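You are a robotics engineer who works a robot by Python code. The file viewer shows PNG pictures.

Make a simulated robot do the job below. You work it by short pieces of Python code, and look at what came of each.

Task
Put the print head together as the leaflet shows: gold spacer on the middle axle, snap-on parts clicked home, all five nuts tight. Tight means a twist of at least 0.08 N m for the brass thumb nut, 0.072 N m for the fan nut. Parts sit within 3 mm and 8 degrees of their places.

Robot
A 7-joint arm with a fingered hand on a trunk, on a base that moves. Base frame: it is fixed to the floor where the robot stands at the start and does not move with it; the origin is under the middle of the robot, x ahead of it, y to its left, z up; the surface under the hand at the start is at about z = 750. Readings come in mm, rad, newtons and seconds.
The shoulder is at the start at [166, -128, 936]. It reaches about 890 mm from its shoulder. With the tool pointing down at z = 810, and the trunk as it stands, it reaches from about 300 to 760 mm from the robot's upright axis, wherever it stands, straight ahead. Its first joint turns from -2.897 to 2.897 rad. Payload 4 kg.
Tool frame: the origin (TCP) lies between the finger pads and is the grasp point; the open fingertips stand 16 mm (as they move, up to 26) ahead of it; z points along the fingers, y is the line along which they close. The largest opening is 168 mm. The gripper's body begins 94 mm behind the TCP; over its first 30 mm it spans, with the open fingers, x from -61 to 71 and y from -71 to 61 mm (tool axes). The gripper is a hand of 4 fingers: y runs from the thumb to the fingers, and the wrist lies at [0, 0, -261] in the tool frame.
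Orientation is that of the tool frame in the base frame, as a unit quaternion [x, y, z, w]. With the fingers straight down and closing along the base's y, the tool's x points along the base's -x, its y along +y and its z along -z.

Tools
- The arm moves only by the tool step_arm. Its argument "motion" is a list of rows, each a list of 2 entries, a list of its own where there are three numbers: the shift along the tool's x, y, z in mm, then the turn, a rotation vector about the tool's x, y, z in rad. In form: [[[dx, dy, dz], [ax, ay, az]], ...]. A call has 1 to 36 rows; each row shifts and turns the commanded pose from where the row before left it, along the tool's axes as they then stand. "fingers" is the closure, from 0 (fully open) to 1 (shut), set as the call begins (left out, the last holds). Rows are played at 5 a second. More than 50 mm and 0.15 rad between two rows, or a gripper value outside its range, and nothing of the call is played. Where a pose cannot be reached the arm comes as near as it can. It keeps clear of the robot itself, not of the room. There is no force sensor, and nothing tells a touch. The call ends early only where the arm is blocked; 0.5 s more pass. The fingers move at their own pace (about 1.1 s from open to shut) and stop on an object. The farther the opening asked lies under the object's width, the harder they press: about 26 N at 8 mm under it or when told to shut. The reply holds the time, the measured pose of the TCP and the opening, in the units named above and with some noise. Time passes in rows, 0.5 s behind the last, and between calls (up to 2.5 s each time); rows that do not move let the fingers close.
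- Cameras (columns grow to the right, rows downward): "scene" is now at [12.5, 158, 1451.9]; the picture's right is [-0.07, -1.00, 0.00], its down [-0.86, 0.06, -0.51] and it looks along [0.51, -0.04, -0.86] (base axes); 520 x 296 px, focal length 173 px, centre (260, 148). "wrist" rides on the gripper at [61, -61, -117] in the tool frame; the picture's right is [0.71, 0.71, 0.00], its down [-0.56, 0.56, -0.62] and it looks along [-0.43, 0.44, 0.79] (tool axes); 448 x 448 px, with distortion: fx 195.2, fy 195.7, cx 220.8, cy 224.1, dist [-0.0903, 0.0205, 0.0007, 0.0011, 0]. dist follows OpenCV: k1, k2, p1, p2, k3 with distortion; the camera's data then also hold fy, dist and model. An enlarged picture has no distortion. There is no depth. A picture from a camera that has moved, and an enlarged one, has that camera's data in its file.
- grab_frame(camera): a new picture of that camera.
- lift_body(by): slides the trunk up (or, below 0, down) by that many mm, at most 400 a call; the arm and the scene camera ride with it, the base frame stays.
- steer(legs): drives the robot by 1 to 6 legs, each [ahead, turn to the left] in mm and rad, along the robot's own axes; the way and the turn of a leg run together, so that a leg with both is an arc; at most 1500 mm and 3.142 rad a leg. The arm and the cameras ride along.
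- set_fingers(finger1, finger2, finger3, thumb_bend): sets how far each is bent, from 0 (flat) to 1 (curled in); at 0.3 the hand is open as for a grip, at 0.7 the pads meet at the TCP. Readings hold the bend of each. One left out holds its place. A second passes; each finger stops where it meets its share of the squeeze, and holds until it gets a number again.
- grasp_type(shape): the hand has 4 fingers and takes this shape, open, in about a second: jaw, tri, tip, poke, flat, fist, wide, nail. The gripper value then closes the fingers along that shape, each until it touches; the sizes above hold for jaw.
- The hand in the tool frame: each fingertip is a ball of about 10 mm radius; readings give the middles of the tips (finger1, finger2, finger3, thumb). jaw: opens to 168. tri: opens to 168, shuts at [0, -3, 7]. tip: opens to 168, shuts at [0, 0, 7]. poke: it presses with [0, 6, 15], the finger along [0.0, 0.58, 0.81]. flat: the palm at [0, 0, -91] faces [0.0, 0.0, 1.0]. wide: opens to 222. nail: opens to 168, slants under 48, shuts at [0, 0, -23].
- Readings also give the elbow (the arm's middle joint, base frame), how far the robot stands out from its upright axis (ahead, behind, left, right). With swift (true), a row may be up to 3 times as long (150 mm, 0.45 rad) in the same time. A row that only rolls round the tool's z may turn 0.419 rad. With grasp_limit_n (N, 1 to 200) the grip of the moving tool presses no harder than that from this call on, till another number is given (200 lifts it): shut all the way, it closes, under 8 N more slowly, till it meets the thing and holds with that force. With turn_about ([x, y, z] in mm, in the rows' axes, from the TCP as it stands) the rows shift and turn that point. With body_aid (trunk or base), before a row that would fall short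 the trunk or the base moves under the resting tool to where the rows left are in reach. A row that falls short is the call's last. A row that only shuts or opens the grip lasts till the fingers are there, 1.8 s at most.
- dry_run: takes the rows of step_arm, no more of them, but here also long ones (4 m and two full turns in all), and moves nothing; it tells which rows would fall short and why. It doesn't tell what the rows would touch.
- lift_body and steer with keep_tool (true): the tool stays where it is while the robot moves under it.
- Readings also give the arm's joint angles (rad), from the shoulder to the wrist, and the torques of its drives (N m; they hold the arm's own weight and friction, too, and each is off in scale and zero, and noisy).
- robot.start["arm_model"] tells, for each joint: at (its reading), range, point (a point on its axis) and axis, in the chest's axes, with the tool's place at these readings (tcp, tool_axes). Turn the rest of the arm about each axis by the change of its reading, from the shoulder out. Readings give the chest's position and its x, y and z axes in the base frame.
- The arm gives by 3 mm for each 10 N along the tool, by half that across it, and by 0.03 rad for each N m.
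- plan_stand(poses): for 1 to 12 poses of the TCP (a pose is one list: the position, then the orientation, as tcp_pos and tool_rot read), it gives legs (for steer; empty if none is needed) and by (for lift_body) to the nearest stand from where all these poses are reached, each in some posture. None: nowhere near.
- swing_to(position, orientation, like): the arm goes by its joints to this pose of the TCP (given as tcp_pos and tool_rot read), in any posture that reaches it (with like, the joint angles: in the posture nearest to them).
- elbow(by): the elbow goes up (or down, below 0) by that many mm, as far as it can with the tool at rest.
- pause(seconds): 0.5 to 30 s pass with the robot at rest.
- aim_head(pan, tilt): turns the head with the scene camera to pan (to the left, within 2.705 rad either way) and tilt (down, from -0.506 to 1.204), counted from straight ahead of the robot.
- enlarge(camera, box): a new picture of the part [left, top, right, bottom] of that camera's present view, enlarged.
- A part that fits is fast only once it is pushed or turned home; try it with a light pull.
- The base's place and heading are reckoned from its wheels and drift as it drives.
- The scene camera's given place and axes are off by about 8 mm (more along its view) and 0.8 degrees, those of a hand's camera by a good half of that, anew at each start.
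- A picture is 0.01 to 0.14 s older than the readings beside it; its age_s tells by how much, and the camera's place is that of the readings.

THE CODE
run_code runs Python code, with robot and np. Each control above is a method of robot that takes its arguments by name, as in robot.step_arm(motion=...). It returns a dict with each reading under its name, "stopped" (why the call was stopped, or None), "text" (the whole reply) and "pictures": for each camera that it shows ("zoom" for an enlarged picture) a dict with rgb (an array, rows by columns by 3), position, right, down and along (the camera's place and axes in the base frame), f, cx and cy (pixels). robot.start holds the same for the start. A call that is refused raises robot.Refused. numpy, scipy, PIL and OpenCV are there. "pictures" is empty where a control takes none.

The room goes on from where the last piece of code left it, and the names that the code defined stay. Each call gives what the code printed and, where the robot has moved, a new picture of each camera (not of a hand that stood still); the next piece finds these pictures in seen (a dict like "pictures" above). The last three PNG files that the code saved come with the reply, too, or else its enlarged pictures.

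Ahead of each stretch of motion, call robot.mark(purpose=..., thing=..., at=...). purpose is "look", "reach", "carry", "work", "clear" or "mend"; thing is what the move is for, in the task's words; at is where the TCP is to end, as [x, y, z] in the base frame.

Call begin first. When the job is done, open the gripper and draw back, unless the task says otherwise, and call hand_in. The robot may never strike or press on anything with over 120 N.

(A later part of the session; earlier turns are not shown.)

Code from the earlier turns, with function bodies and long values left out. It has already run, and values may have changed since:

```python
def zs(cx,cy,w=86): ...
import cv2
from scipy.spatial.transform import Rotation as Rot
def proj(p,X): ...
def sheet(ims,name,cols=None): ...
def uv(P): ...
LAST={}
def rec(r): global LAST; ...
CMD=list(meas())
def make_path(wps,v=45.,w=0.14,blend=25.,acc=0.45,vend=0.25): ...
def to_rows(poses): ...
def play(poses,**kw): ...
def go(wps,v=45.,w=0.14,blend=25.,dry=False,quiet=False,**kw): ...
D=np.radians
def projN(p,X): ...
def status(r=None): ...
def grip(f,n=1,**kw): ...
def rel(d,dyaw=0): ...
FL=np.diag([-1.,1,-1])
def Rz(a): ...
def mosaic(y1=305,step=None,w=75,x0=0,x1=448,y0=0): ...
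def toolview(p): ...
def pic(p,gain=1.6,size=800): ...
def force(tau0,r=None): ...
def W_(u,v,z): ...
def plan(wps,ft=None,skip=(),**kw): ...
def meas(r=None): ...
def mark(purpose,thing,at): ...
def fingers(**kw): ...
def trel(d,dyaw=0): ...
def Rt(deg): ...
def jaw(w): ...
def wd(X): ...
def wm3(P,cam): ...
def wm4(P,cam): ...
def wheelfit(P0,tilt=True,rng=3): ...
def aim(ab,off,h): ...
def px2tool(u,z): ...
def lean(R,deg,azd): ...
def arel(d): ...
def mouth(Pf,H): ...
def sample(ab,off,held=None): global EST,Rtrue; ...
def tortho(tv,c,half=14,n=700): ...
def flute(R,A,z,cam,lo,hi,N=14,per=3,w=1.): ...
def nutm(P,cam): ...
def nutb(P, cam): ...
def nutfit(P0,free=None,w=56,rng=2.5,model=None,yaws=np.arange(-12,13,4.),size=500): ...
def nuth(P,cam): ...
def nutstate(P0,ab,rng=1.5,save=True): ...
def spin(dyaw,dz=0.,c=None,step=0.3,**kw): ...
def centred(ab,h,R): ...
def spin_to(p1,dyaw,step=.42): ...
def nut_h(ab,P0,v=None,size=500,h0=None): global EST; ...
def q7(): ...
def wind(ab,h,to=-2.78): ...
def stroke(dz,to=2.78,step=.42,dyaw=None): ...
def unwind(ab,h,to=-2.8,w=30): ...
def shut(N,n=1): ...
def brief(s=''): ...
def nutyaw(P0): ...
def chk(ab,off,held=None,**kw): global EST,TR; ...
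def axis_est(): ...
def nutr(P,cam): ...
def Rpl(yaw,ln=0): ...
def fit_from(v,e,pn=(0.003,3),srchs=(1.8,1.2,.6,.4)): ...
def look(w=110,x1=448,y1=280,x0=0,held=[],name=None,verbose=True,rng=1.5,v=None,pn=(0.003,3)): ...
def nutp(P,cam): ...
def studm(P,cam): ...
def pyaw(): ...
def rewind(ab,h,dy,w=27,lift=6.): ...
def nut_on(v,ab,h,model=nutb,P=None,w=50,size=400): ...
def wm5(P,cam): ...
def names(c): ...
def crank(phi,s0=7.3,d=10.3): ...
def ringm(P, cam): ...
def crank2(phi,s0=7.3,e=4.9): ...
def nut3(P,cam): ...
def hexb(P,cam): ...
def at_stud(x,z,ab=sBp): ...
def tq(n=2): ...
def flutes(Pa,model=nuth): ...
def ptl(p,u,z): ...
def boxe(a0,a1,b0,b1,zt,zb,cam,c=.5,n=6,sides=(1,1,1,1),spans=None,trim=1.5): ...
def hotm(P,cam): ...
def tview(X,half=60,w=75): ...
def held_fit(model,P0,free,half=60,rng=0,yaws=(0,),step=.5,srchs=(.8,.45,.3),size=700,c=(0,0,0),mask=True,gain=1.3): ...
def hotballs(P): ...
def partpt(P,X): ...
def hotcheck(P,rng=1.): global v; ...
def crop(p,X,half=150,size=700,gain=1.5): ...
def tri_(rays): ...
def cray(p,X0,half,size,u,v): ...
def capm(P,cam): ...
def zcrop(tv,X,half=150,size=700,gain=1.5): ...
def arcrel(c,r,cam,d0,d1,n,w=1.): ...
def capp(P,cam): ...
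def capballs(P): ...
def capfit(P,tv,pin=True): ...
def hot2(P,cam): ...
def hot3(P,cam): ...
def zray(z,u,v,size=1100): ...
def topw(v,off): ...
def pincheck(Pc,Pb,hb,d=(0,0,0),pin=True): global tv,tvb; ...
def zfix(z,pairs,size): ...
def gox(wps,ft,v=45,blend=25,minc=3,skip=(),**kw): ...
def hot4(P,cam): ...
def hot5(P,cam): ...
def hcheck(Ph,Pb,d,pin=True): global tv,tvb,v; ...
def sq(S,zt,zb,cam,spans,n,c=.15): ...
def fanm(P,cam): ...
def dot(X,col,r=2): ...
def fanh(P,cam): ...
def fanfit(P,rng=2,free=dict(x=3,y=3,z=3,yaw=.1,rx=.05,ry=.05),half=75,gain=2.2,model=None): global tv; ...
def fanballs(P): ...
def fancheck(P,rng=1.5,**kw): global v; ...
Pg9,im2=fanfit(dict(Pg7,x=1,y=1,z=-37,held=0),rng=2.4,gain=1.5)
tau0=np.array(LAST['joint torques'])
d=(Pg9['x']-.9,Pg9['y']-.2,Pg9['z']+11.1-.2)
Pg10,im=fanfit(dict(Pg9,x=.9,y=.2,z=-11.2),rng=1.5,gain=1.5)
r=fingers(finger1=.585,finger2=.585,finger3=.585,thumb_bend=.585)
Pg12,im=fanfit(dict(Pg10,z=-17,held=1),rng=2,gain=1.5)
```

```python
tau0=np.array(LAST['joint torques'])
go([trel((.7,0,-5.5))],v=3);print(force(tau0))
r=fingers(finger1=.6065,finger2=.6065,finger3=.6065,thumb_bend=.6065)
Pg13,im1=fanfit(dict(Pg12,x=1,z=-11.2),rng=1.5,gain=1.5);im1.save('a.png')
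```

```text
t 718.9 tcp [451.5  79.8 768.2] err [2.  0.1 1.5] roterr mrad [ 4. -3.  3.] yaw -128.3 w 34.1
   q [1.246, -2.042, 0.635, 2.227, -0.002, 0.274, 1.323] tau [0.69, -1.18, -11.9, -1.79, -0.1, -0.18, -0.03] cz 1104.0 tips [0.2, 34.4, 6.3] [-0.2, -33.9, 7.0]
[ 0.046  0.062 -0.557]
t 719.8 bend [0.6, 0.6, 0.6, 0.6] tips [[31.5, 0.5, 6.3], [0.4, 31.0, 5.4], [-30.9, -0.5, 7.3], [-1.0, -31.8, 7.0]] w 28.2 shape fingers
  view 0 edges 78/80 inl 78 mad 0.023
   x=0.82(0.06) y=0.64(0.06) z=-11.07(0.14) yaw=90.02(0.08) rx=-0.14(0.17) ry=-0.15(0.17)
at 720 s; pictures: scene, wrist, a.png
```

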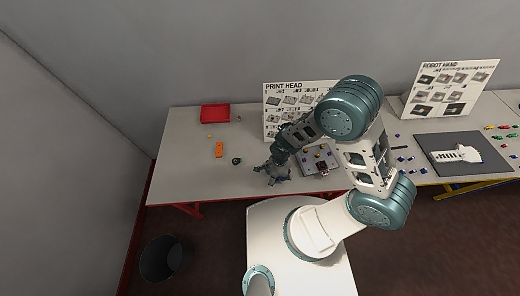

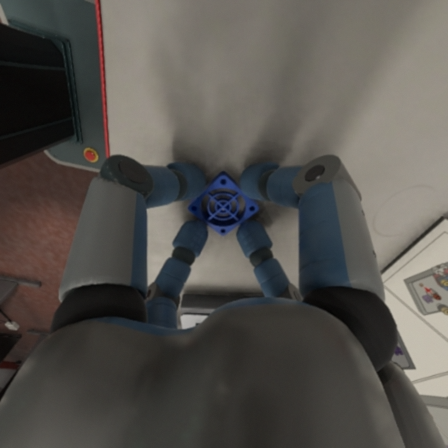

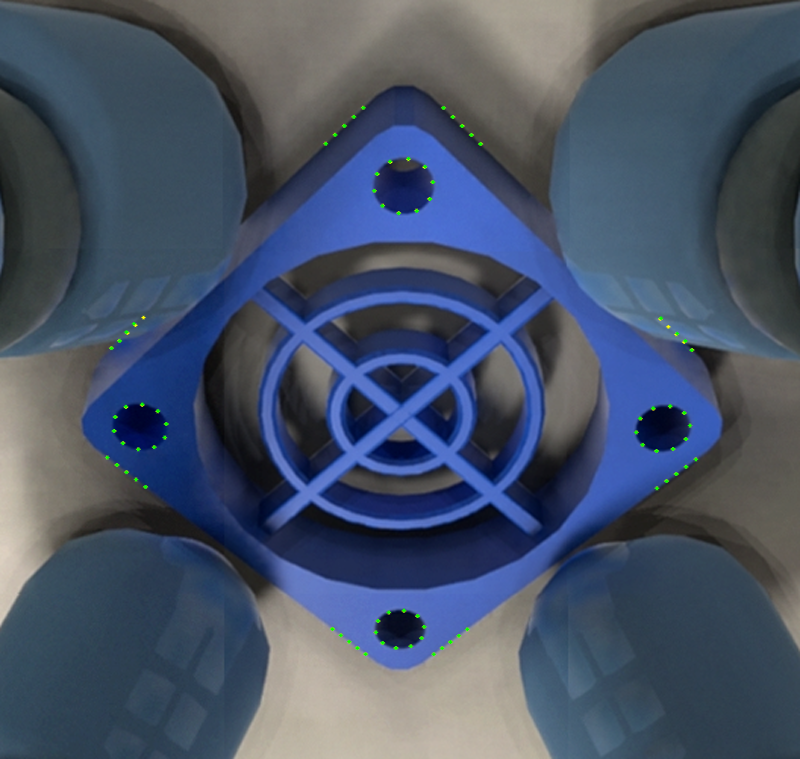

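```python
r=go([rel((0,0,.9))],v=2);print(r['fingertips'],force(tau0))
Pg14,im1=fanfit(Pg13,rng=1.2,gain=1.5);im1.save('a.png')
```

```text
t 720.3 tcp [451.   78.8 768.8] err [ 1.5 -0.9  1.2] roterr mrad [ 4. -3.  3.] yaw -128.3 w 28.2
   q [1.246, -2.042, 0.632, 2.229, -0.002, 0.276, 1.323] tau [0.12, -0.45, -12.23, -2.05, -0.09, -0.01, -0.01] cz 1104.0 tips [0.4, 31.0, 5.4] [-1.0, -31.8, 7.0]
[[31.5, 0.5, 6.3], [0.4, 31.0, 5.4], [-30.9, -0.5, 7.3], [-1.0, -31.8, 7.0]] [-0.244 -0.254  1.534]
  view 0 edges 78/80 inl 75 mad 0.021
   x=1.02(0.07) y=0.66(0.07) z=-12.14(0.15) yaw=90.06(0.08) rx=-0.28(0.17) ry=-0.16(0.17)
at 720 s; pictures: scene, wrist, a.png
```

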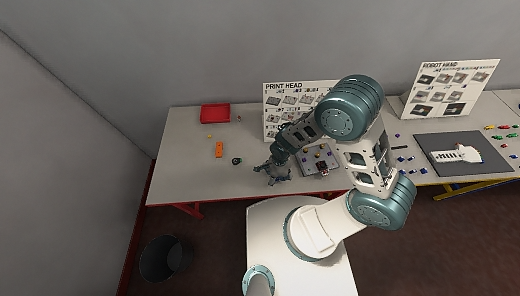

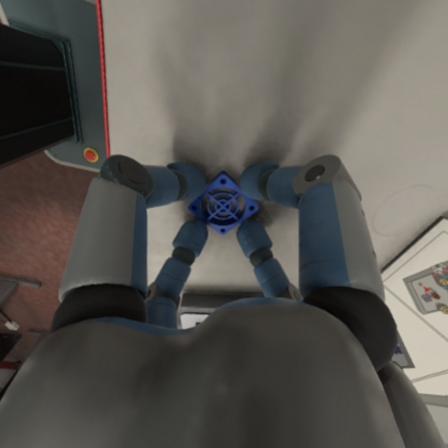

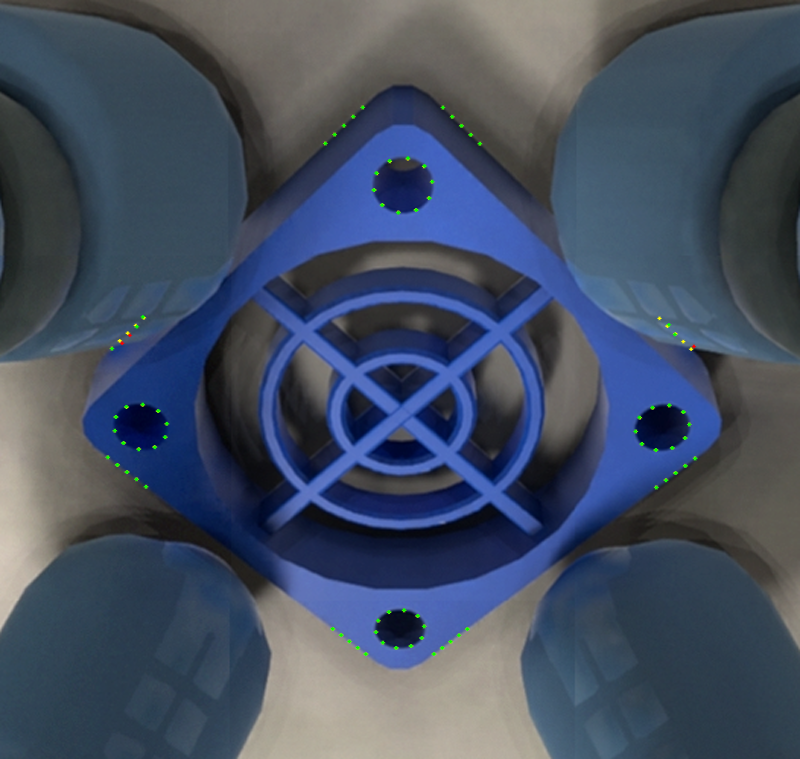

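```python
r=go([rel((0,0,-.9))],v=2);print(force(tau0))
r=fingers(finger1=.612,finger2=.612,finger3=.612,thumb_bend=.612);print(force(tau0))
Pg15,im2=fanfit(dict(Pg14,z=-11.2),rng=1.2,gain=1.5);sheet([im1,im2],'a.png')
```

```text
t 720.9 tcp [450.3  81.  767.6] err [0.8 1.3 0.9] roterr mrad [ 4. -3.  3.] yaw -128.3 w 28.2
   q [1.246, -2.042, 0.635, 2.229, -0.002, 0.274, 1.323] tau [0.0, -0.3, -12.15, -2.28, -0.07, -0.12, -0.02] cz 1104.0 tips [0.4, 31.0, 5.4] [-1.0, -31.8, 7.0]
[ 0.175 -0.025  0.863]
t 722.1 bend [0.61, 0.61, 0.61, 0.61] tips [[29.2, -0.6, 6.7], [-0.4, 29.2, 6.0], [-27.6, -0.2, 7.1], [0.1, -28.6, 7.3]] w 26.1 shape fingers
[0.11  0.127 1.236]
  view 0 edges 79/80 inl 75 mad 0.019
   x=0.36(0.07) y=0.04(0.07) z=-11.32(0.15) yaw=89.97(0.08) rx=-0.28(0.17) ry=-0.24(0.17)
at 722 s; pictures: scene, wrist, a.png
```

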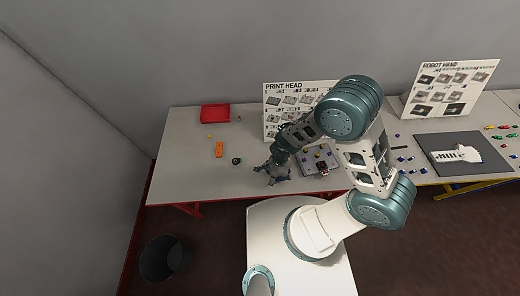

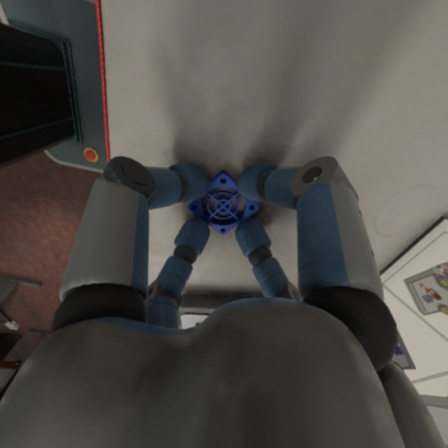

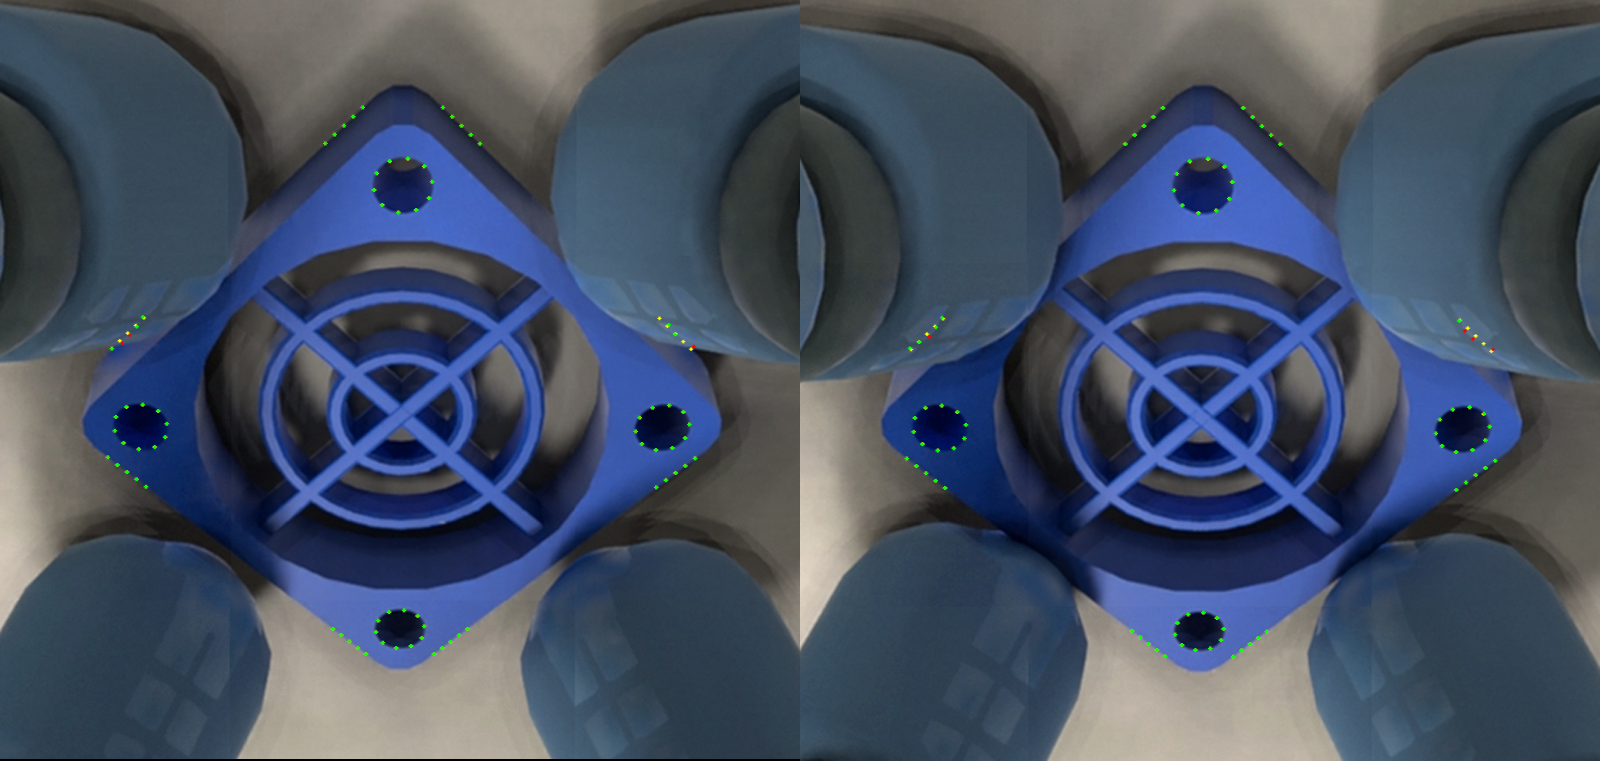

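```python
r=go([rel((0,0,5))],v=5);print(r['fingertips'])
Pg16,im2=fanfit(dict(Pg15,z=-12.5),rng=2,gain=1.5);im2.save('a.png')
```

```text
t 723.1 tcp [451.2  80.2 773.6] err [1.7 0.5 1.9] roterr mrad [ 4. -3.  3.] yaw -128.3 w 24.2
   q [1.246, -2.04, 0.614, 2.232, -0.002, 0.29, 1.323] tau [-0.07, -0.51, -11.61, -2.11, -0.06, -0.12, -0.02] cz 1104.0 tips [-0.4, 29.2, 6.0] [0.1, -28.6, 7.3]
[[27.6, 0.1, 4.9], [-0.4, 29.2, 6.0], [-28.2, 0.3, 6.3], [0.1, -28.6, 7.3]]
  view 0 edges 40/80 inl 33 mad 0.048
   x=-0.92(0.13) y=-0.73(0.12) z=-12.37(0.30) yaw=92.23(0.13) rx=1.75(0.27) ry=-1.82(0.37)
at 723 s; pictures: scene, wrist, a.png
```

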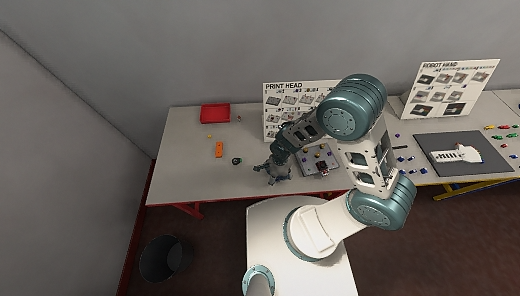

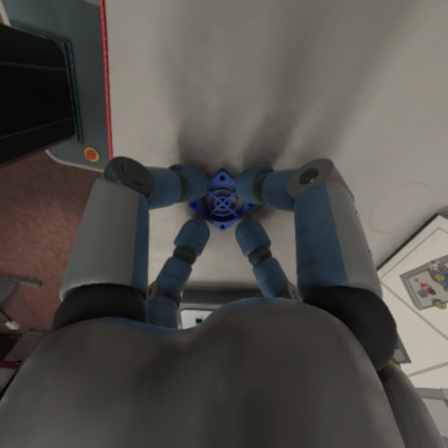

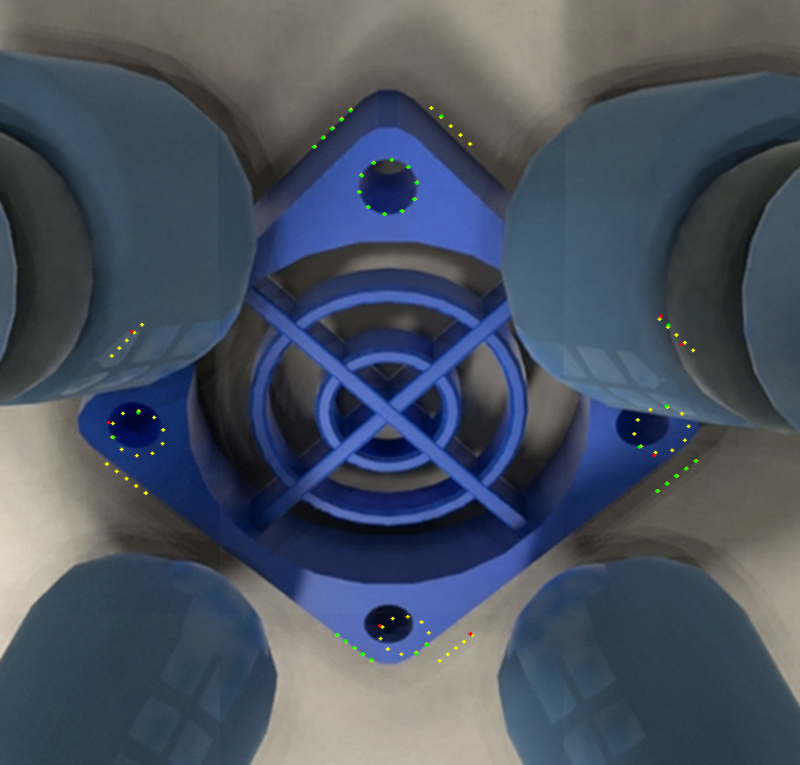

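```python
print(uv(CMD[0]))
for vv in (260,300,340,380,420):
    p1=W_(345,vv,770);wps=[(W_(420,max(vv-60,200),771),Rt(228)),(W_(385,vv,771),Rt(225)),(p1,Rt(225)),(p1,lean(Rt(225),8,180)),(p1,lean(Rt(225),-7,180))]
    poses=make_path(wps,45,.14,10);d=robot.dry_run(motion=to_rows(poses[::-1][::max(1,-(-len(poses)//36))][::-1]));print(vv,len(poses),d['text'].split('\n')[0])
    plan(wps,ft=jaw(42),blend=10)
s=proj(seen['scene'],W_(340,340,750));z=zs(s[0],s[1],60);pic(z,1.2,1200).save('a.png')
```

```text
[434.148 141.222 771.712]
260 9 would fall short: row 5, 6 (row 5: the arm would meet the robot's body; short by 7.0 mm and 0.0 rad; another posture of the arm reaches the last pose; with body_aid the robot looks for a place from which the rows are in reach)
clear {'ik': (-0.0, 23), 'arm-leaf': (269.9, 0), 'hand-leaf': (159.7, 0), 'wall': (452.2, 0), 'table': (-2.1, 23)} q [ 0.88 -2.11  0.67  2.14 -0.12  0.37  2.06]
300 10 would fall short: row 6, 7 (row 6: the arm would meet the robot's body; short by 5.0 mm and 0.0 rad; another posture of the arm reaches the last pose; with body_aid the robot looks for a place from which the rows are in reach)
clear {'ik': (-0.0, 26), 'arm-leaf': (269.5, 0), 'hand-leaf': (159.1, 0), 'wall': (451.5, 0), 'table': (-2.1, 26)} q [ 0.87 -2.14  0.74  1.98 -0.13  0.46  2.11]
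340 10 every row is in reach
clear {'ik': (-0.0, 30), 'arm-leaf': (269.3, 0), 'hand-leaf': (158.8, 0), 'wall': (451.2, 0), 'table': (-2.1, 30)} q [ 0.86 -2.17  0.82  1.79 -0.14  0.56  2.16]
380 11 every row is in reach
clear {'ik': (-0.0, 33), 'arm-leaf': (269.2, 0), 'hand-leaf': (158.6, 0), 'wall': (451.0, 0), 'table': (-2.1, 33)} q [ 0.77 -2.12  0.89  1.64 -0.15  0.63  2.22]
420 12 every row is in reach
clear {'ik': (-0.0, 36), 'arm-leaf': (269.2, 0), 'hand-leaf': (158.5, 0), 'wall': (450.9, 0), 'table': (-2.1, 36)} q [ 0.65 -2.04  0.95  1.51 -0.16  0.7   2.27]
at 723 s; pictures: scene, wrist, a.png
```

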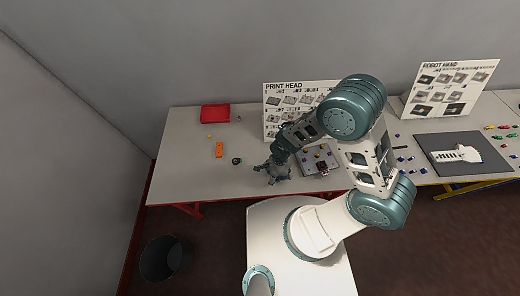

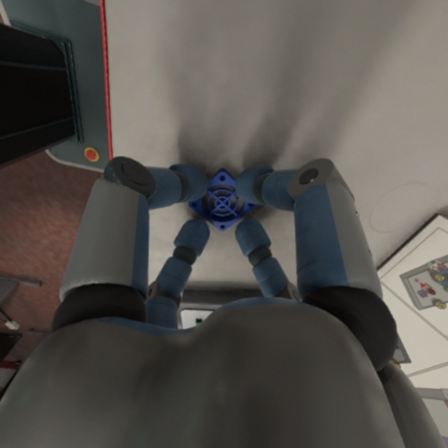

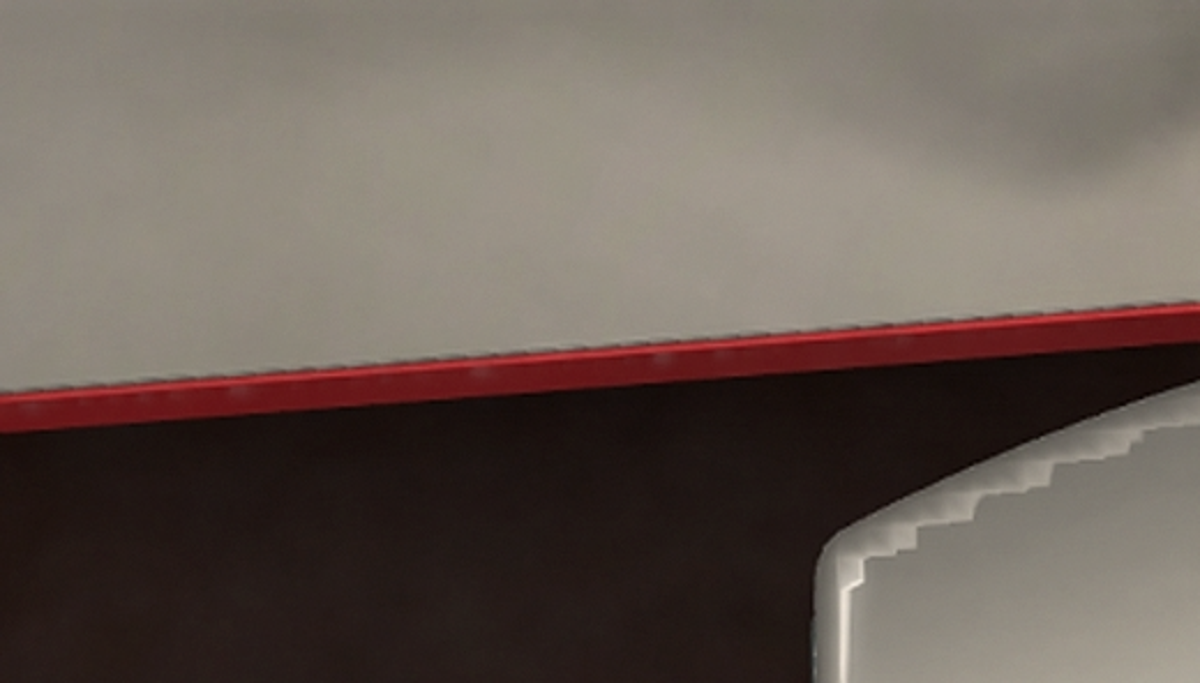

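```python
print(LAST['time_s'])
Pg16,im=fanfit(dict(Pg15,z=-17.2),rng=2,gain=1.5)
mark('mend','guard',W_(343,360,769))
r=fingers(finger1=.599,finger2=.599,finger3=.599,thumb_bend=.599)
zs_=CMD[0][2]+(Pg16['z']+13.0);print('slide z',zs_)
wps=[trel((Pg16['x']-.7,Pg16['y']-.2,zs_-CMD[0][2])),(W_(430,165,zs_),Rt(238)),(W_(412,300,zs_),Rt(227)),(W_(390,356,zs_),Rt(225)),(W_(368,360,zs_),Rt(225))]
if Pg16['z']<-15.5 and gox(wps,jaw(42),v=22,blend=3,minc=-3):
    Pg17,im=fanfit(dict(Pg16,x=.7,y=.2,z=-13),rng=2.4,gain=1.5)
im.save('a.png')
```

```text
723.1
  view 0 edges 75/80 inl 73 mad 0.022
   x=1.05(0.07) y=0.22(0.07) z=-16.78(0.16) yaw=90.50(0.08) rx=-0.15(0.18) ry=-0.33(0.18)
t 724.0 bend [0.59, 0.59, 0.59, 0.59] tips [[31.7, 0.3, 6.6], [0.3, 33.5, 5.6], [-31.8, -0.1, 6.0], [-0.2, -33.0, 8.0]] w 30.8 shape fingers
slide z 767.9321973820382
clear {'ik': (-0.0, 22), 'arm-leaf': (267.6, 0), 'hand-leaf': (157.3, 0), 'wall': (451.1, 0), 'table': (-1.6, 1)} q [ 0.83 -2.2   0.85  1.72 -0.    0.57  2.15]
t 727.1 tcp [416.6 305.7 770.3] err [2.3 0.1 2.4] roterr mrad [ 3. -1. -1.] yaw -143.0 w 30.8
   q [0.682, -2.079, 0.805, 1.826, -0.002, 0.51, 2.183] tau [0.01, -0.47, -14.67, -3.6, -0.15, -0.08, -0.02] cz 1106.6 tips [0.3, 33.5, 5.6] [-0.2, -33.0, 8.0]
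  view 0 edges 36/80 inl 30 mad 0.091
   x=-0.26(0.13) y=-0.57(0.12) z=-14.11(0.31) yaw=89.81(0.17) rx=-1.09(0.40) ry=-0.97(0.41)
at 727 s; pictures: scene, wrist, a.png
```

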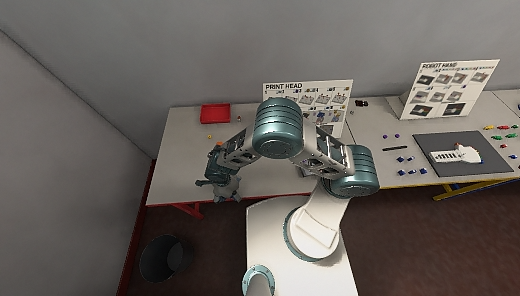

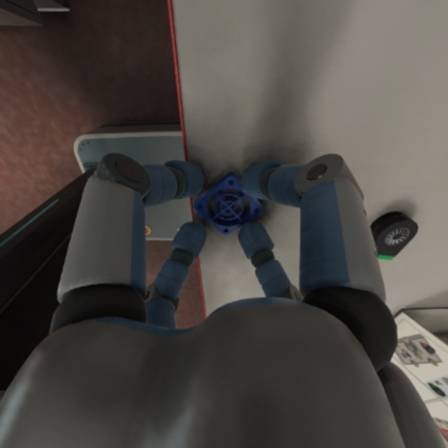

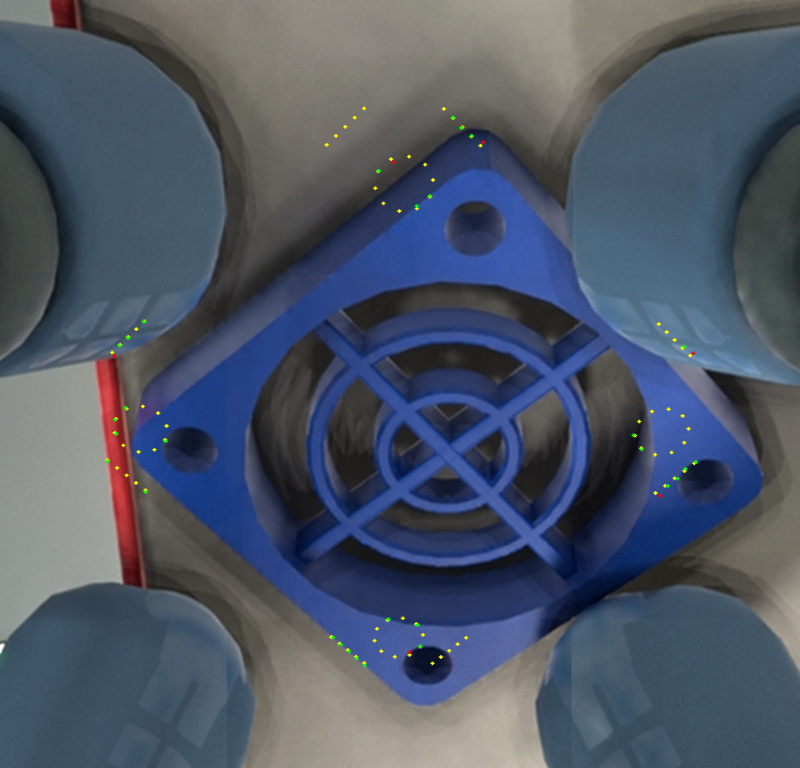

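```python
Pg17,im=fanfit(dict(Pg16,x=-.3,y=5.5,z=-13.7,yaw=D(85)),rng=2.4,gain=1.5)
def edgeline(zt,x0=120,x1=260):
    """inner and outer border of the red trim, in the flipped tool frame on the plane z=zt"""
    tv=toolview(mosaic(w=75,x0=x0,x1=x1,y0=20,y1=310));e=np.array([1,-1,0])/2**.5;g=np.array([-1,-1,0])/2**.5
    s=np.arange(-10,70,.05);out=[]
    for t in np.arange(-70,110,4.):
        q=projN(tv,s[:,None]*e+t*g+[0,0,zt])[0];c=cv2.remap(tv['rgb'],q[None,:,0].astype(np.float32),q[None,:,1].astype(np.float32),cv2.INTER_LINEAR)[0].astype(float)
        m=(c[:,0]>c[:,1]*2.0)&(c[:,0]>50)
        if m.sum()>10: out.append((t,s[m][0],s[m][-1]))
    return np.array(out),tv
E_,tve=edgeline(Pg17['z']-8);print(E_.round(1).tolist())
print('guard outward',(Pg17['x']-Pg17['y'])/2**.5,'along',-(Pg17['x']+Pg17['y'])/2**.5)
sheet([im,crop(tve,(20,-20,-22),600,900,1.6)],'a.png')
```

```text
view 0 edges 78/80 inl 78 mad 0.021
   x=-1.08(0.06) y=4.53(0.06) z=-13.08(0.14) yaw=86.15(0.08) rx=-0.03(0.17) ry=-0.37(0.17)
[[-70.0, 24.8, 26.7], [-18.0, 25.4, 27.0], [-14.0, 25.4, 27.2], [-10.0, 25.4, 27.2], [-6.0, 25.5, 27.3], [-2.0, 25.6, 27.3], [2.0, 25.8, 27.4], [38.0, 26.3, 27.8], [42.0, 26.0, 27.8], [46.0, 26.3, 27.9], [50.0, 26.1, 27.9], [54.0, 26.1, 28.0], [58.0, 26.2, 28.0], [62.0, 26.2, 28.2], [66.0, 26.2, 28.2], [70.0, 26.3, 28.4], [74.0, 26.3, 28.2], [78.0, 26.4, 28.3], [82.0, 26.4, 28.4], [86.0, 26.5, 28.5], [90.0, 26.5, 28.5], [94.0, 26.5, 28.5], [98.0, 26.6, 28.6], [102.0, 26.6, 28.6], [106.0, 26.7, 28.6]]
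guard outward -3.9687373349512547 along -2.438853151097562
at 727 s; pictures: a.png
```

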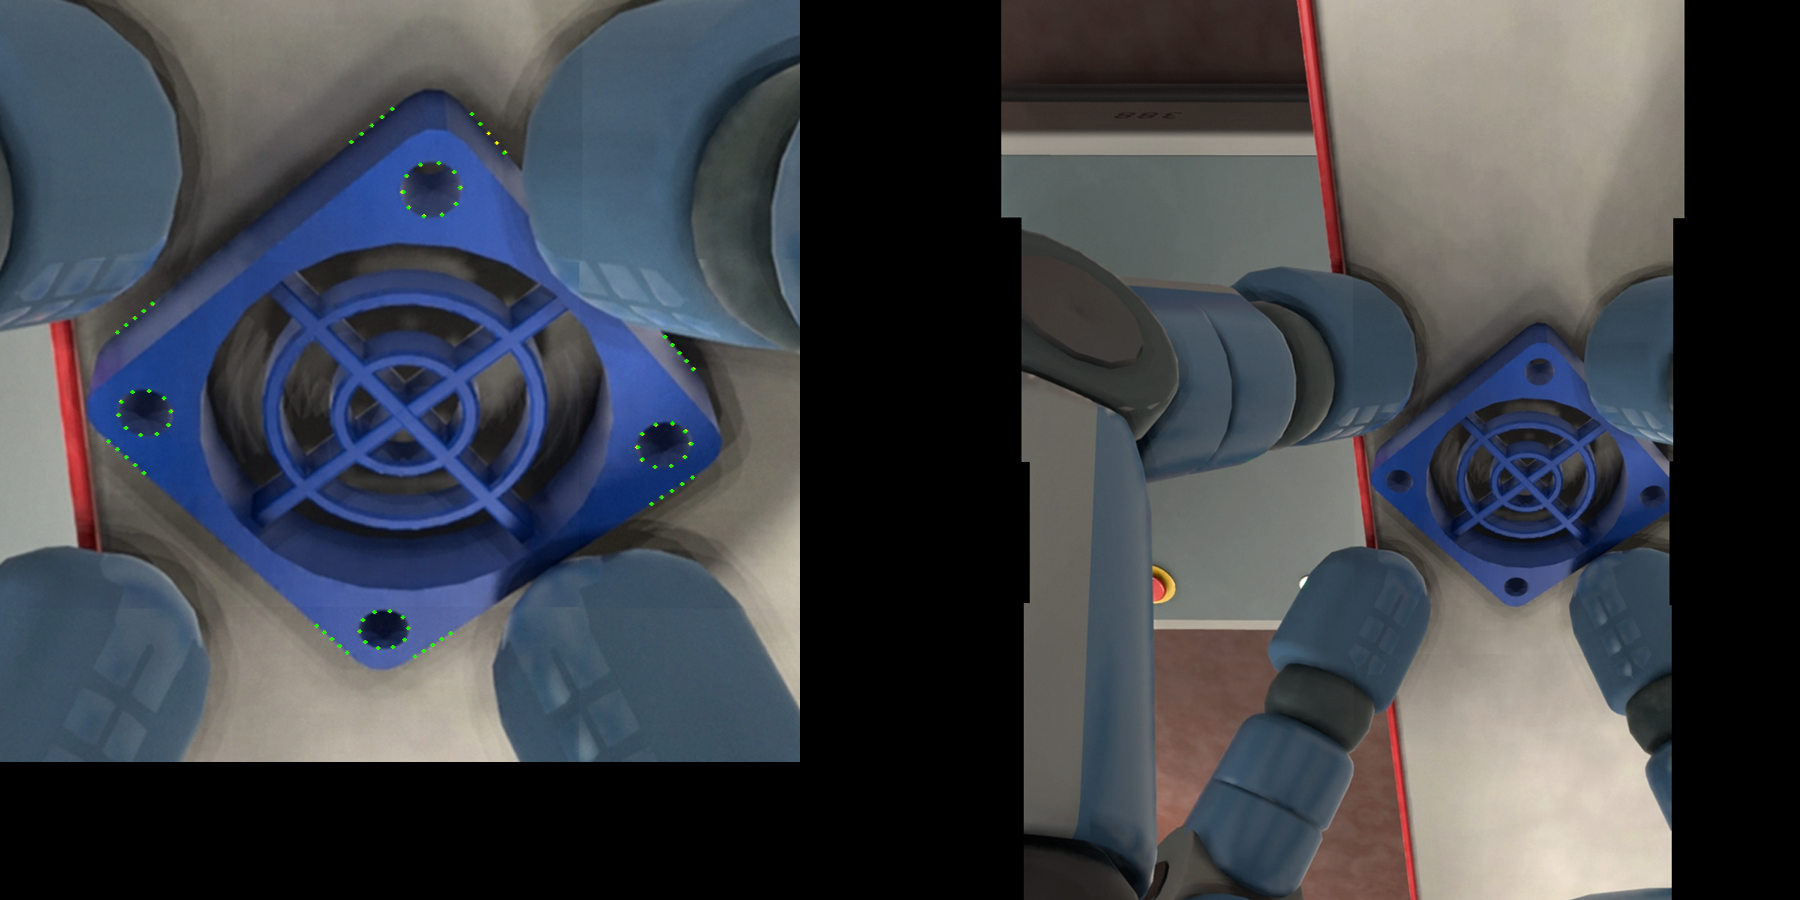

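```python
CB=np.array([.7,.2,-9.3])
def cpose(C,R): return (C-R@FL@CB,R)
C0=CMD[0]+CMD[1]@FL@CB;C1=C0+W_(-16.0,-1.0,0);C2=C1+[0,0,-4.6];Ra=lean(Rt(224),8,180)
tau0=np.array(LAST['joint torques'])
wps=[cpose(C1,Rt(224)),cpose(C1+[0,0,-1.2],lean(Rt(224),3,180)),cpose(C2,Ra)]
if gox(wps,jaw(42),v=4,w=.035,blend=0,minc=-9):
    print(force(tau0))
    Rr=(Ra@FL).T@(Rt(225)@FL)@Rz(Pg17['yaw']);e=Rot.from_matrix(Rr).as_euler('xyz')
    Pg18,im=fanfit(dict(Pg17,x=-1.5,y=3,z=-8.9,rx=e[0],ry=e[1],yaw=e[2]),rng=2.8,gain=1.5)
    s=proj(seen['scene'],meas()[0]);sheet([im,pic(zs(s[0],s[1]+2,36),1.5,1000)],'a.png')
```

```text
clear {'ik': (-0.0, 5), 'arm-leaf': (366.6, 0), 'hand-leaf': (266.6, 0), 'wall': (530.5, 0), 'table': (-9.2, 5)} q [ 0.65 -2.23  0.81  1.87  0.16  0.46  2.31]
NOT GOING every row is in reach
fingertips at the last pose, as now bent (base frame): [[425.0, 326.0, 762.0], [419.0, 280.0, 763.0], [373.0, 288.0, 756.0], [381.0, 334.0, 755.0]]
at 727 s; pictures: scene, wrist
```

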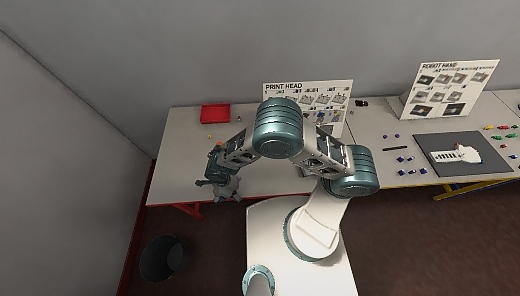

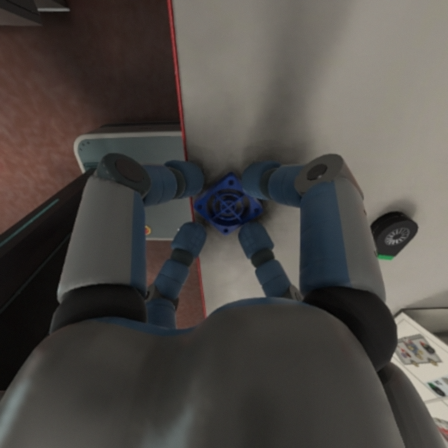

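```python
go(wps,v=4,w=.035,blend=0);print(force(tau0))
Rr=(Ra@FL).T@(Rt(225)@FL)@Rz(Pg17['yaw']);e=Rot.from_matrix(Rr).as_euler('xyz')
Pg18,im=fanfit(dict(Pg17,x=-1.5,y=3,z=-8.9,rx=e[0],ry=e[1],yaw=e[2]),rng=2.8,gain=1.5)
s=proj(seen['scene'],meas()[0]);sheet([im,pic(zs(s[0],s[1]+2,36),1.5,1000)],'a.png')
```

```text
t 729.4 tcp [398.2 307.8 766.3] err [1.1 0.8 3. ] roterr mrad [ 3.  2. -3.] yaw -144.4 w 30.9
   q [0.473, -2.091, 0.754, 1.99, 0.15, 0.398, 2.365] tau [0.17, -0.71, -13.66, -3.07, 0.38, -0.08, -0.03] cz 1108.3 tips [0.3, 33.5, 5.6] [-0.2, -33.0, 8.0]
[ 1.775 -0.294 -2.53 ]
  view 0 edges 78/80 inl 73 mad 0.034
   x=-2.34(0.07) y=3.74(0.06) z=-11.15(0.14) yaw=88.42(0.10) rx=-5.61(0.19) ry=4.58(0.17)
at 729 s; pictures: scene, wrist, a.png
```

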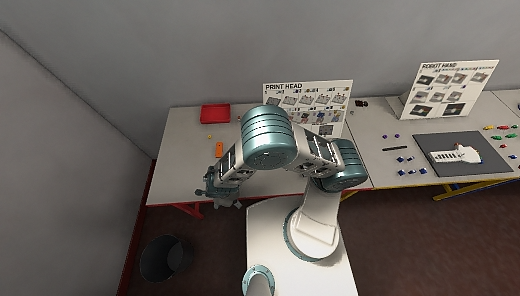

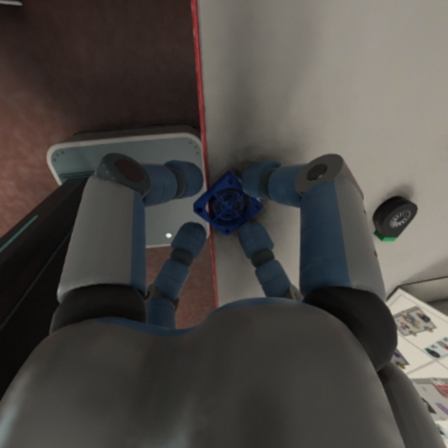

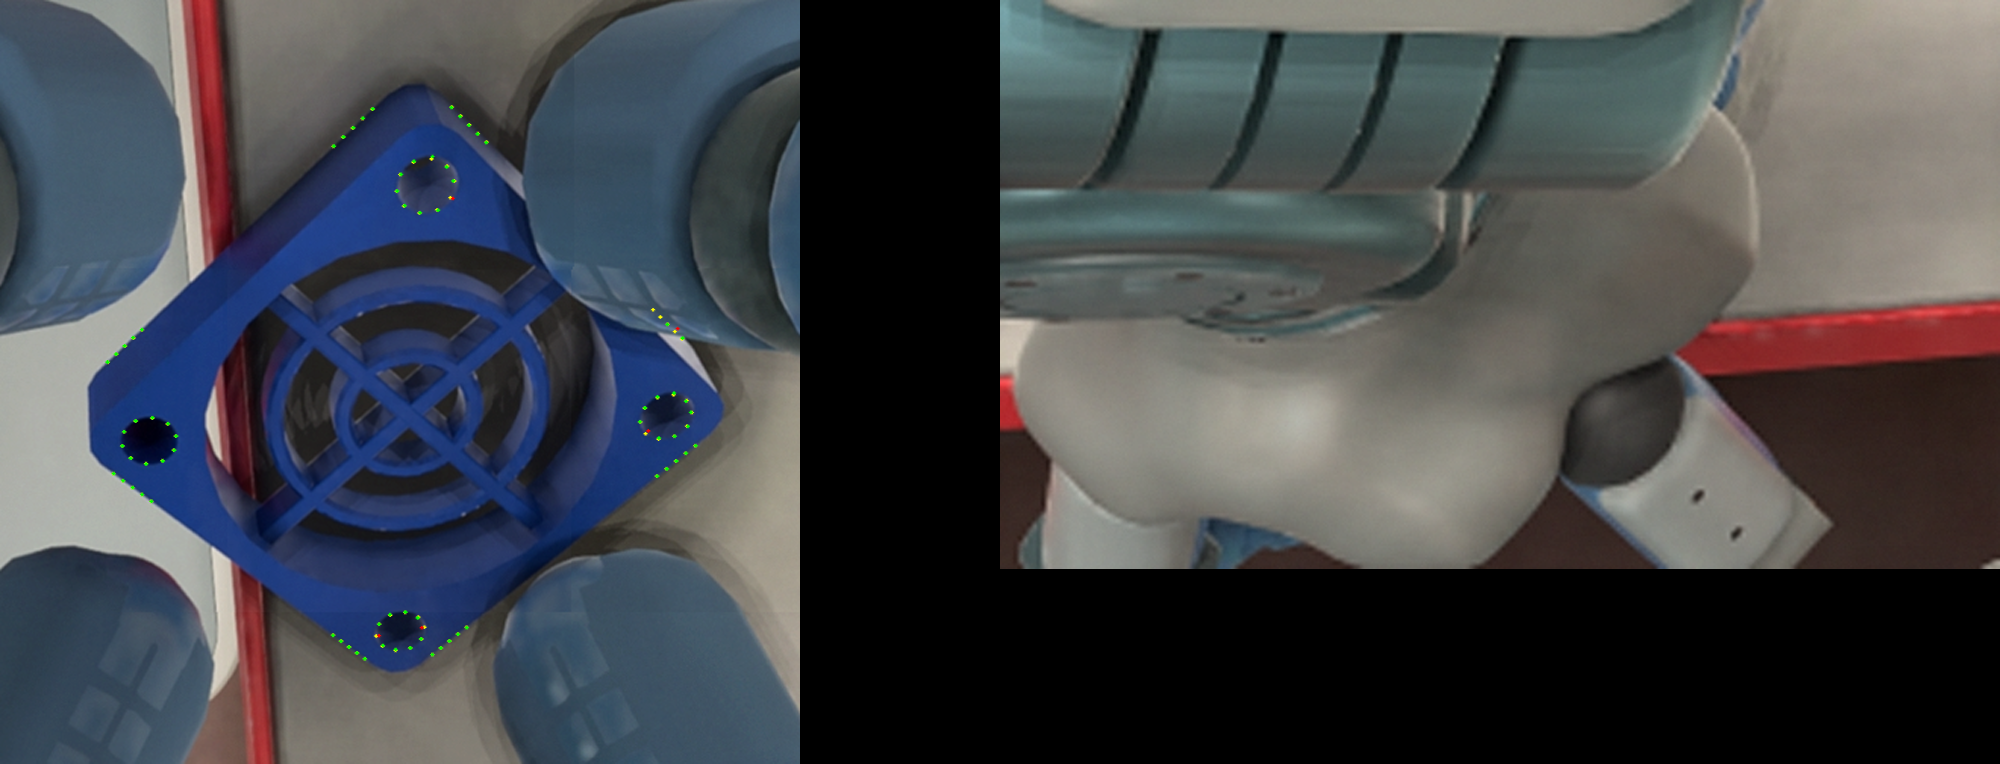

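```python
def edge3(P):
    """table frame from the guard lying on it: returns origin and axes (outward, along, up) in the tool frame, and the trim's borders"""
    Rg_=Rot.from_euler('xyz',[P['rx'],P['ry'],P['yaw']]).as_matrix();up=Rg_[:,2];o=partpt(P,(0,0,-8))
    g=np.array([-1,-1,0])/2**.5;g=g-up*(g@up);g/=np.linalg.norm(g);e=np.cross(up,g)
    tv=toolview(mosaic(w=75,x0=150,x1=260,y0=20,y1=310));s=np.arange(-10,50,.05);out=[]
    for t in np.arange(-70,110,4.):
        q=projN(tv,o+s[:,None]*e+t*g)[0];c=cv2.remap(tv['rgb'],q[None,:,0].astype(np.float32),q[None,:,1].astype(np.float32),cv2.INTER_LINEAR)[0].astype(float)
        m=(c[:,0]>c[:,1]*2.0)&(c[:,0]>50)
        if m.sum()>10: out.append((t,s[m][0],s[m][-1]))
    out=np.array(out);a=np.polyfit(out[:,0],out[:,1],1);b=np.polyfit(out[:,0],out[:,2],1)
    return o,e,g,up,a,b
o,e,g,up,a,b=edge3(Pg18);print('trim from guard centre',a.round(3),b.round(3))
for f in LAST['fingertips']:
    X=FL@np.array(f)+[.7,.2,-2.4];d=X-o;print(np.round([d@e,d@g,d@up],1),'beyond trim inner %.1f outer %.1f'%(d@e-np.polyval(a,d@g),d@e-np.polyval(b,d@g)))
```

```text
trim from guard centre [ 0.03  13.807] [ 0.033 16.085]
[-17.6  22.5  12.6] beyond trim inner -32.0 outer -34.4
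[-18.7 -23.2  13.3] beyond trim inner -31.8 outer -34.0
[ 27.7 -23.4   6.7] beyond trim inner 14.6 outer 12.3
[28.  23.6  5.4] beyond trim inner 13.5 outer 11.1
at 729 s; pictures: 3765_zoom.png, 3766_zoom.png, 3767_zoom.png
```

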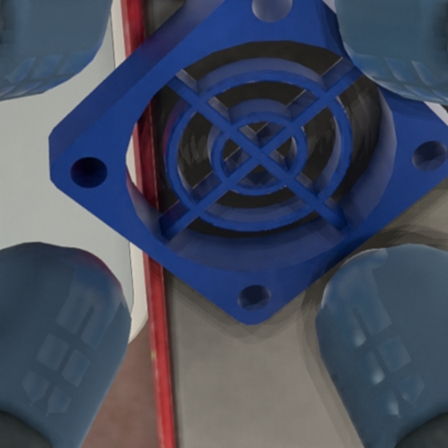

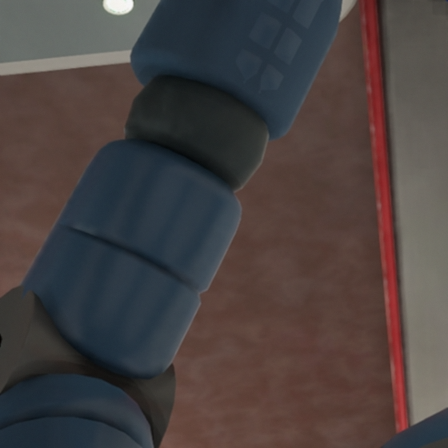

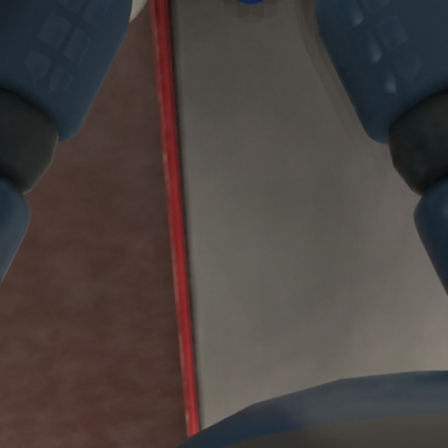

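```python
C3=C2+W_(-.7,0,-2.3);Ra=lean(Rt(225.5),8,180);tau0=np.array(LAST['joint torques'])
go([cpose(C3,Ra)],v=2,w=.03);print(force(tau0))
r=shut(3,3);status(r);print(r['fingertips'],force(tau0))
Pg19,im=fanfit(dict(Pg18,x=0,y=1,z=-8.6,yaw=D(89)),rng=2.8,gain=1.5)
def ballreport(P):
    o,e,g,up,a,b=edge3(P);print('trim from guard centre',a.round(3),b.round(3))
    for f in LAST['fingertips']:
        X=FL@np.array([f[0],f[1],6.8])+[.7,.2,-2.5];d=X-o;print(np.round([d@e,d@g,d@up],1),'beyond trim outer %.1f'%(d@e-np.polyval(b,d@g)))
ballreport(Pg19);im.save('a.png')
```

```text
t 730.5 tcp [397.2 306.4 764.9] err [ 0.8 -0.7  3.9] roterr mrad [ 6. -2. -4.] yaw -143.0 w 30.9
   q [0.471, -2.094, 0.757, 1.995, 0.15, 0.387, 2.346] tau [-0.07, -0.44, -13.13, -2.4, 0.14, -0.02, -0.03] cz 1108.4 tips [0.0, 32.2, 6.9] [-0.2, -33.0, 8.0]
[-0.486 -0.266 -1.838]
t 731.7 tcp [398.  305.  764.8] err [ 1.6 -2.1  3.8] roterr mrad [-2. -2. -4.] yaw -143.0 w 36.8
   q [0.469, -2.094, 0.757, 1.995, 0.154, 0.393, 2.346] tau [-0.31, -0.87, -12.56, -2.96, -0.35, -0.45, -0.02] cz 1108.3 tips [-0.2, 29.3, 7.1] [0.4, -27.1, 6.9]
[[27.4, 0.4, 6.9], [-0.2, 29.3, 7.1], [-27.8, -0.3, 6.6], [0.4, -27.1, 6.9]] [-1.281  1.537 -5.061]
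  view 0 edges 79/80 inl 70 mad 0.044
   x=0.78(0.09) y=0.97(0.08) z=-8.88(0.17) yaw=87.85(0.11) rx=-6.48(0.19) ry=4.94(0.18)
trim from guard centre [0.004 8.85 ] [ 0.007 11.729]
[-19.   19.7  10.6] beyond trim outer -30.9
[-19.9 -20.3  10.1] beyond trim outer -31.5
[ 20.1 -18.8   4.5] beyond trim outer 8.5
[19.1 20.1  5.1] beyond trim outer 7.2
at 732 s; pictures: scene, wrist, a.png
```

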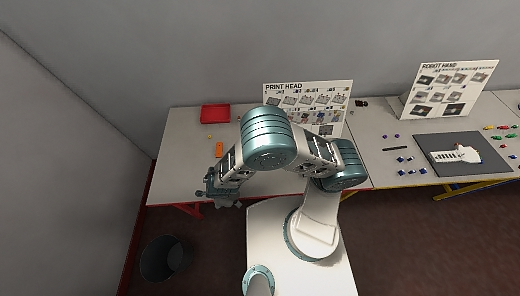

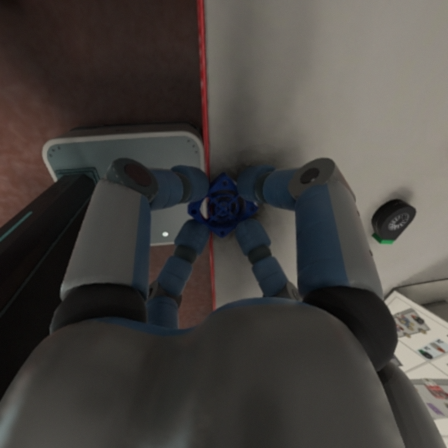

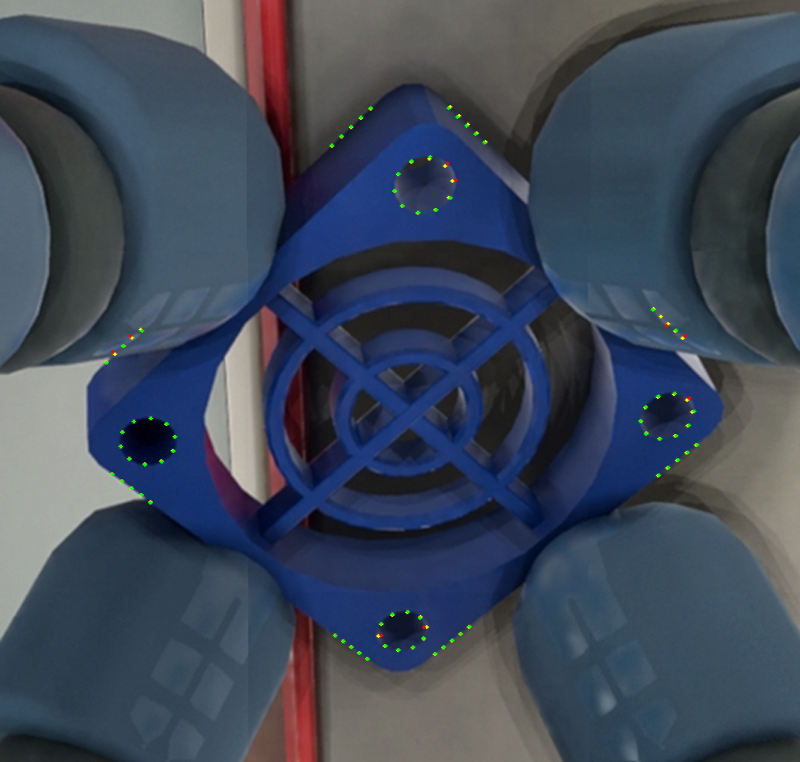

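```python
PIV=CB+np.array([-14,14,0.])
Pw=CMD[0]+CMD[1]@FL@PIV
def pivpose(deg,dz=0.):
    R=lean(Rt(225.5),deg,180);return (Pw+[0,0,dz]-R@FL@PIV,R)
poses=[pivpose(a,dz) for a,dz in((6.5,.2),(3.7,.4),(.7,.5),(-2.3,.5),(-5,.5),(-6.5,.5))]
d=robot.dry_run(motion=to_rows(poses));print(d['text'].split('\n')[0])
r=play(poses);status(r);print(r['fingertips'])
Pg20,im=fanfit(dict(Pg19,z=-7.2,rx=D(-3.5),ry=D(3)),rng=2,gain=1.5)
def contacts(P): 
    R=Rot.from_euler('xyz',[P['rx'],P['ry'],P['yaw']]).as_matrix();print('top edge above the pads\' equator:',[round(partpt(P,(20.7*np.cos(k*np.pi/2),20.7*np.sin(k*np.pi/2),0))[2]+9.4,1) for k in range(4)],'tilt',np.degrees(np.arccos(R[2,2])).round(1))
contacts(Pg20);im.save('a.png')
```

```text
every row is in reach
t 733.2 tcp [400.  306.4 770.2] err [ 1.4 -0.4  3.8] roterr mrad [ 6. -8. -3.] yaw -142.8 w 37.4
   q [0.52, -1.888, 0.763, 1.939, -0.119, 0.456, 2.197] tau [0.1, -0.71, -12.98, -2.46, -0.67, -0.22, -0.04] cz 1108.4 tips [0.7, 28.8, 8.3] [-0.2, -27.3, 7.1]
[[27.8, 0.1, 6.1], [0.7, 28.8, 8.3], [-27.8, -0.3, 6.6], [-0.2, -27.3, 7.1]]
  view 0 edges 80/80 inl 75 mad 0.041
   x=0.83(0.07) y=0.47(0.07) z=-8.15(0.14) yaw=87.82(0.10) rx=-4.36(0.20) ry=2.55(0.18)
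top edge above the pads' equator: [np.float64(0.3), np.float64(-0.3), np.float64(2.2), np.float64(2.8)] tilt 5.1
at 733 s; pictures: scene, wrist, a.png
```

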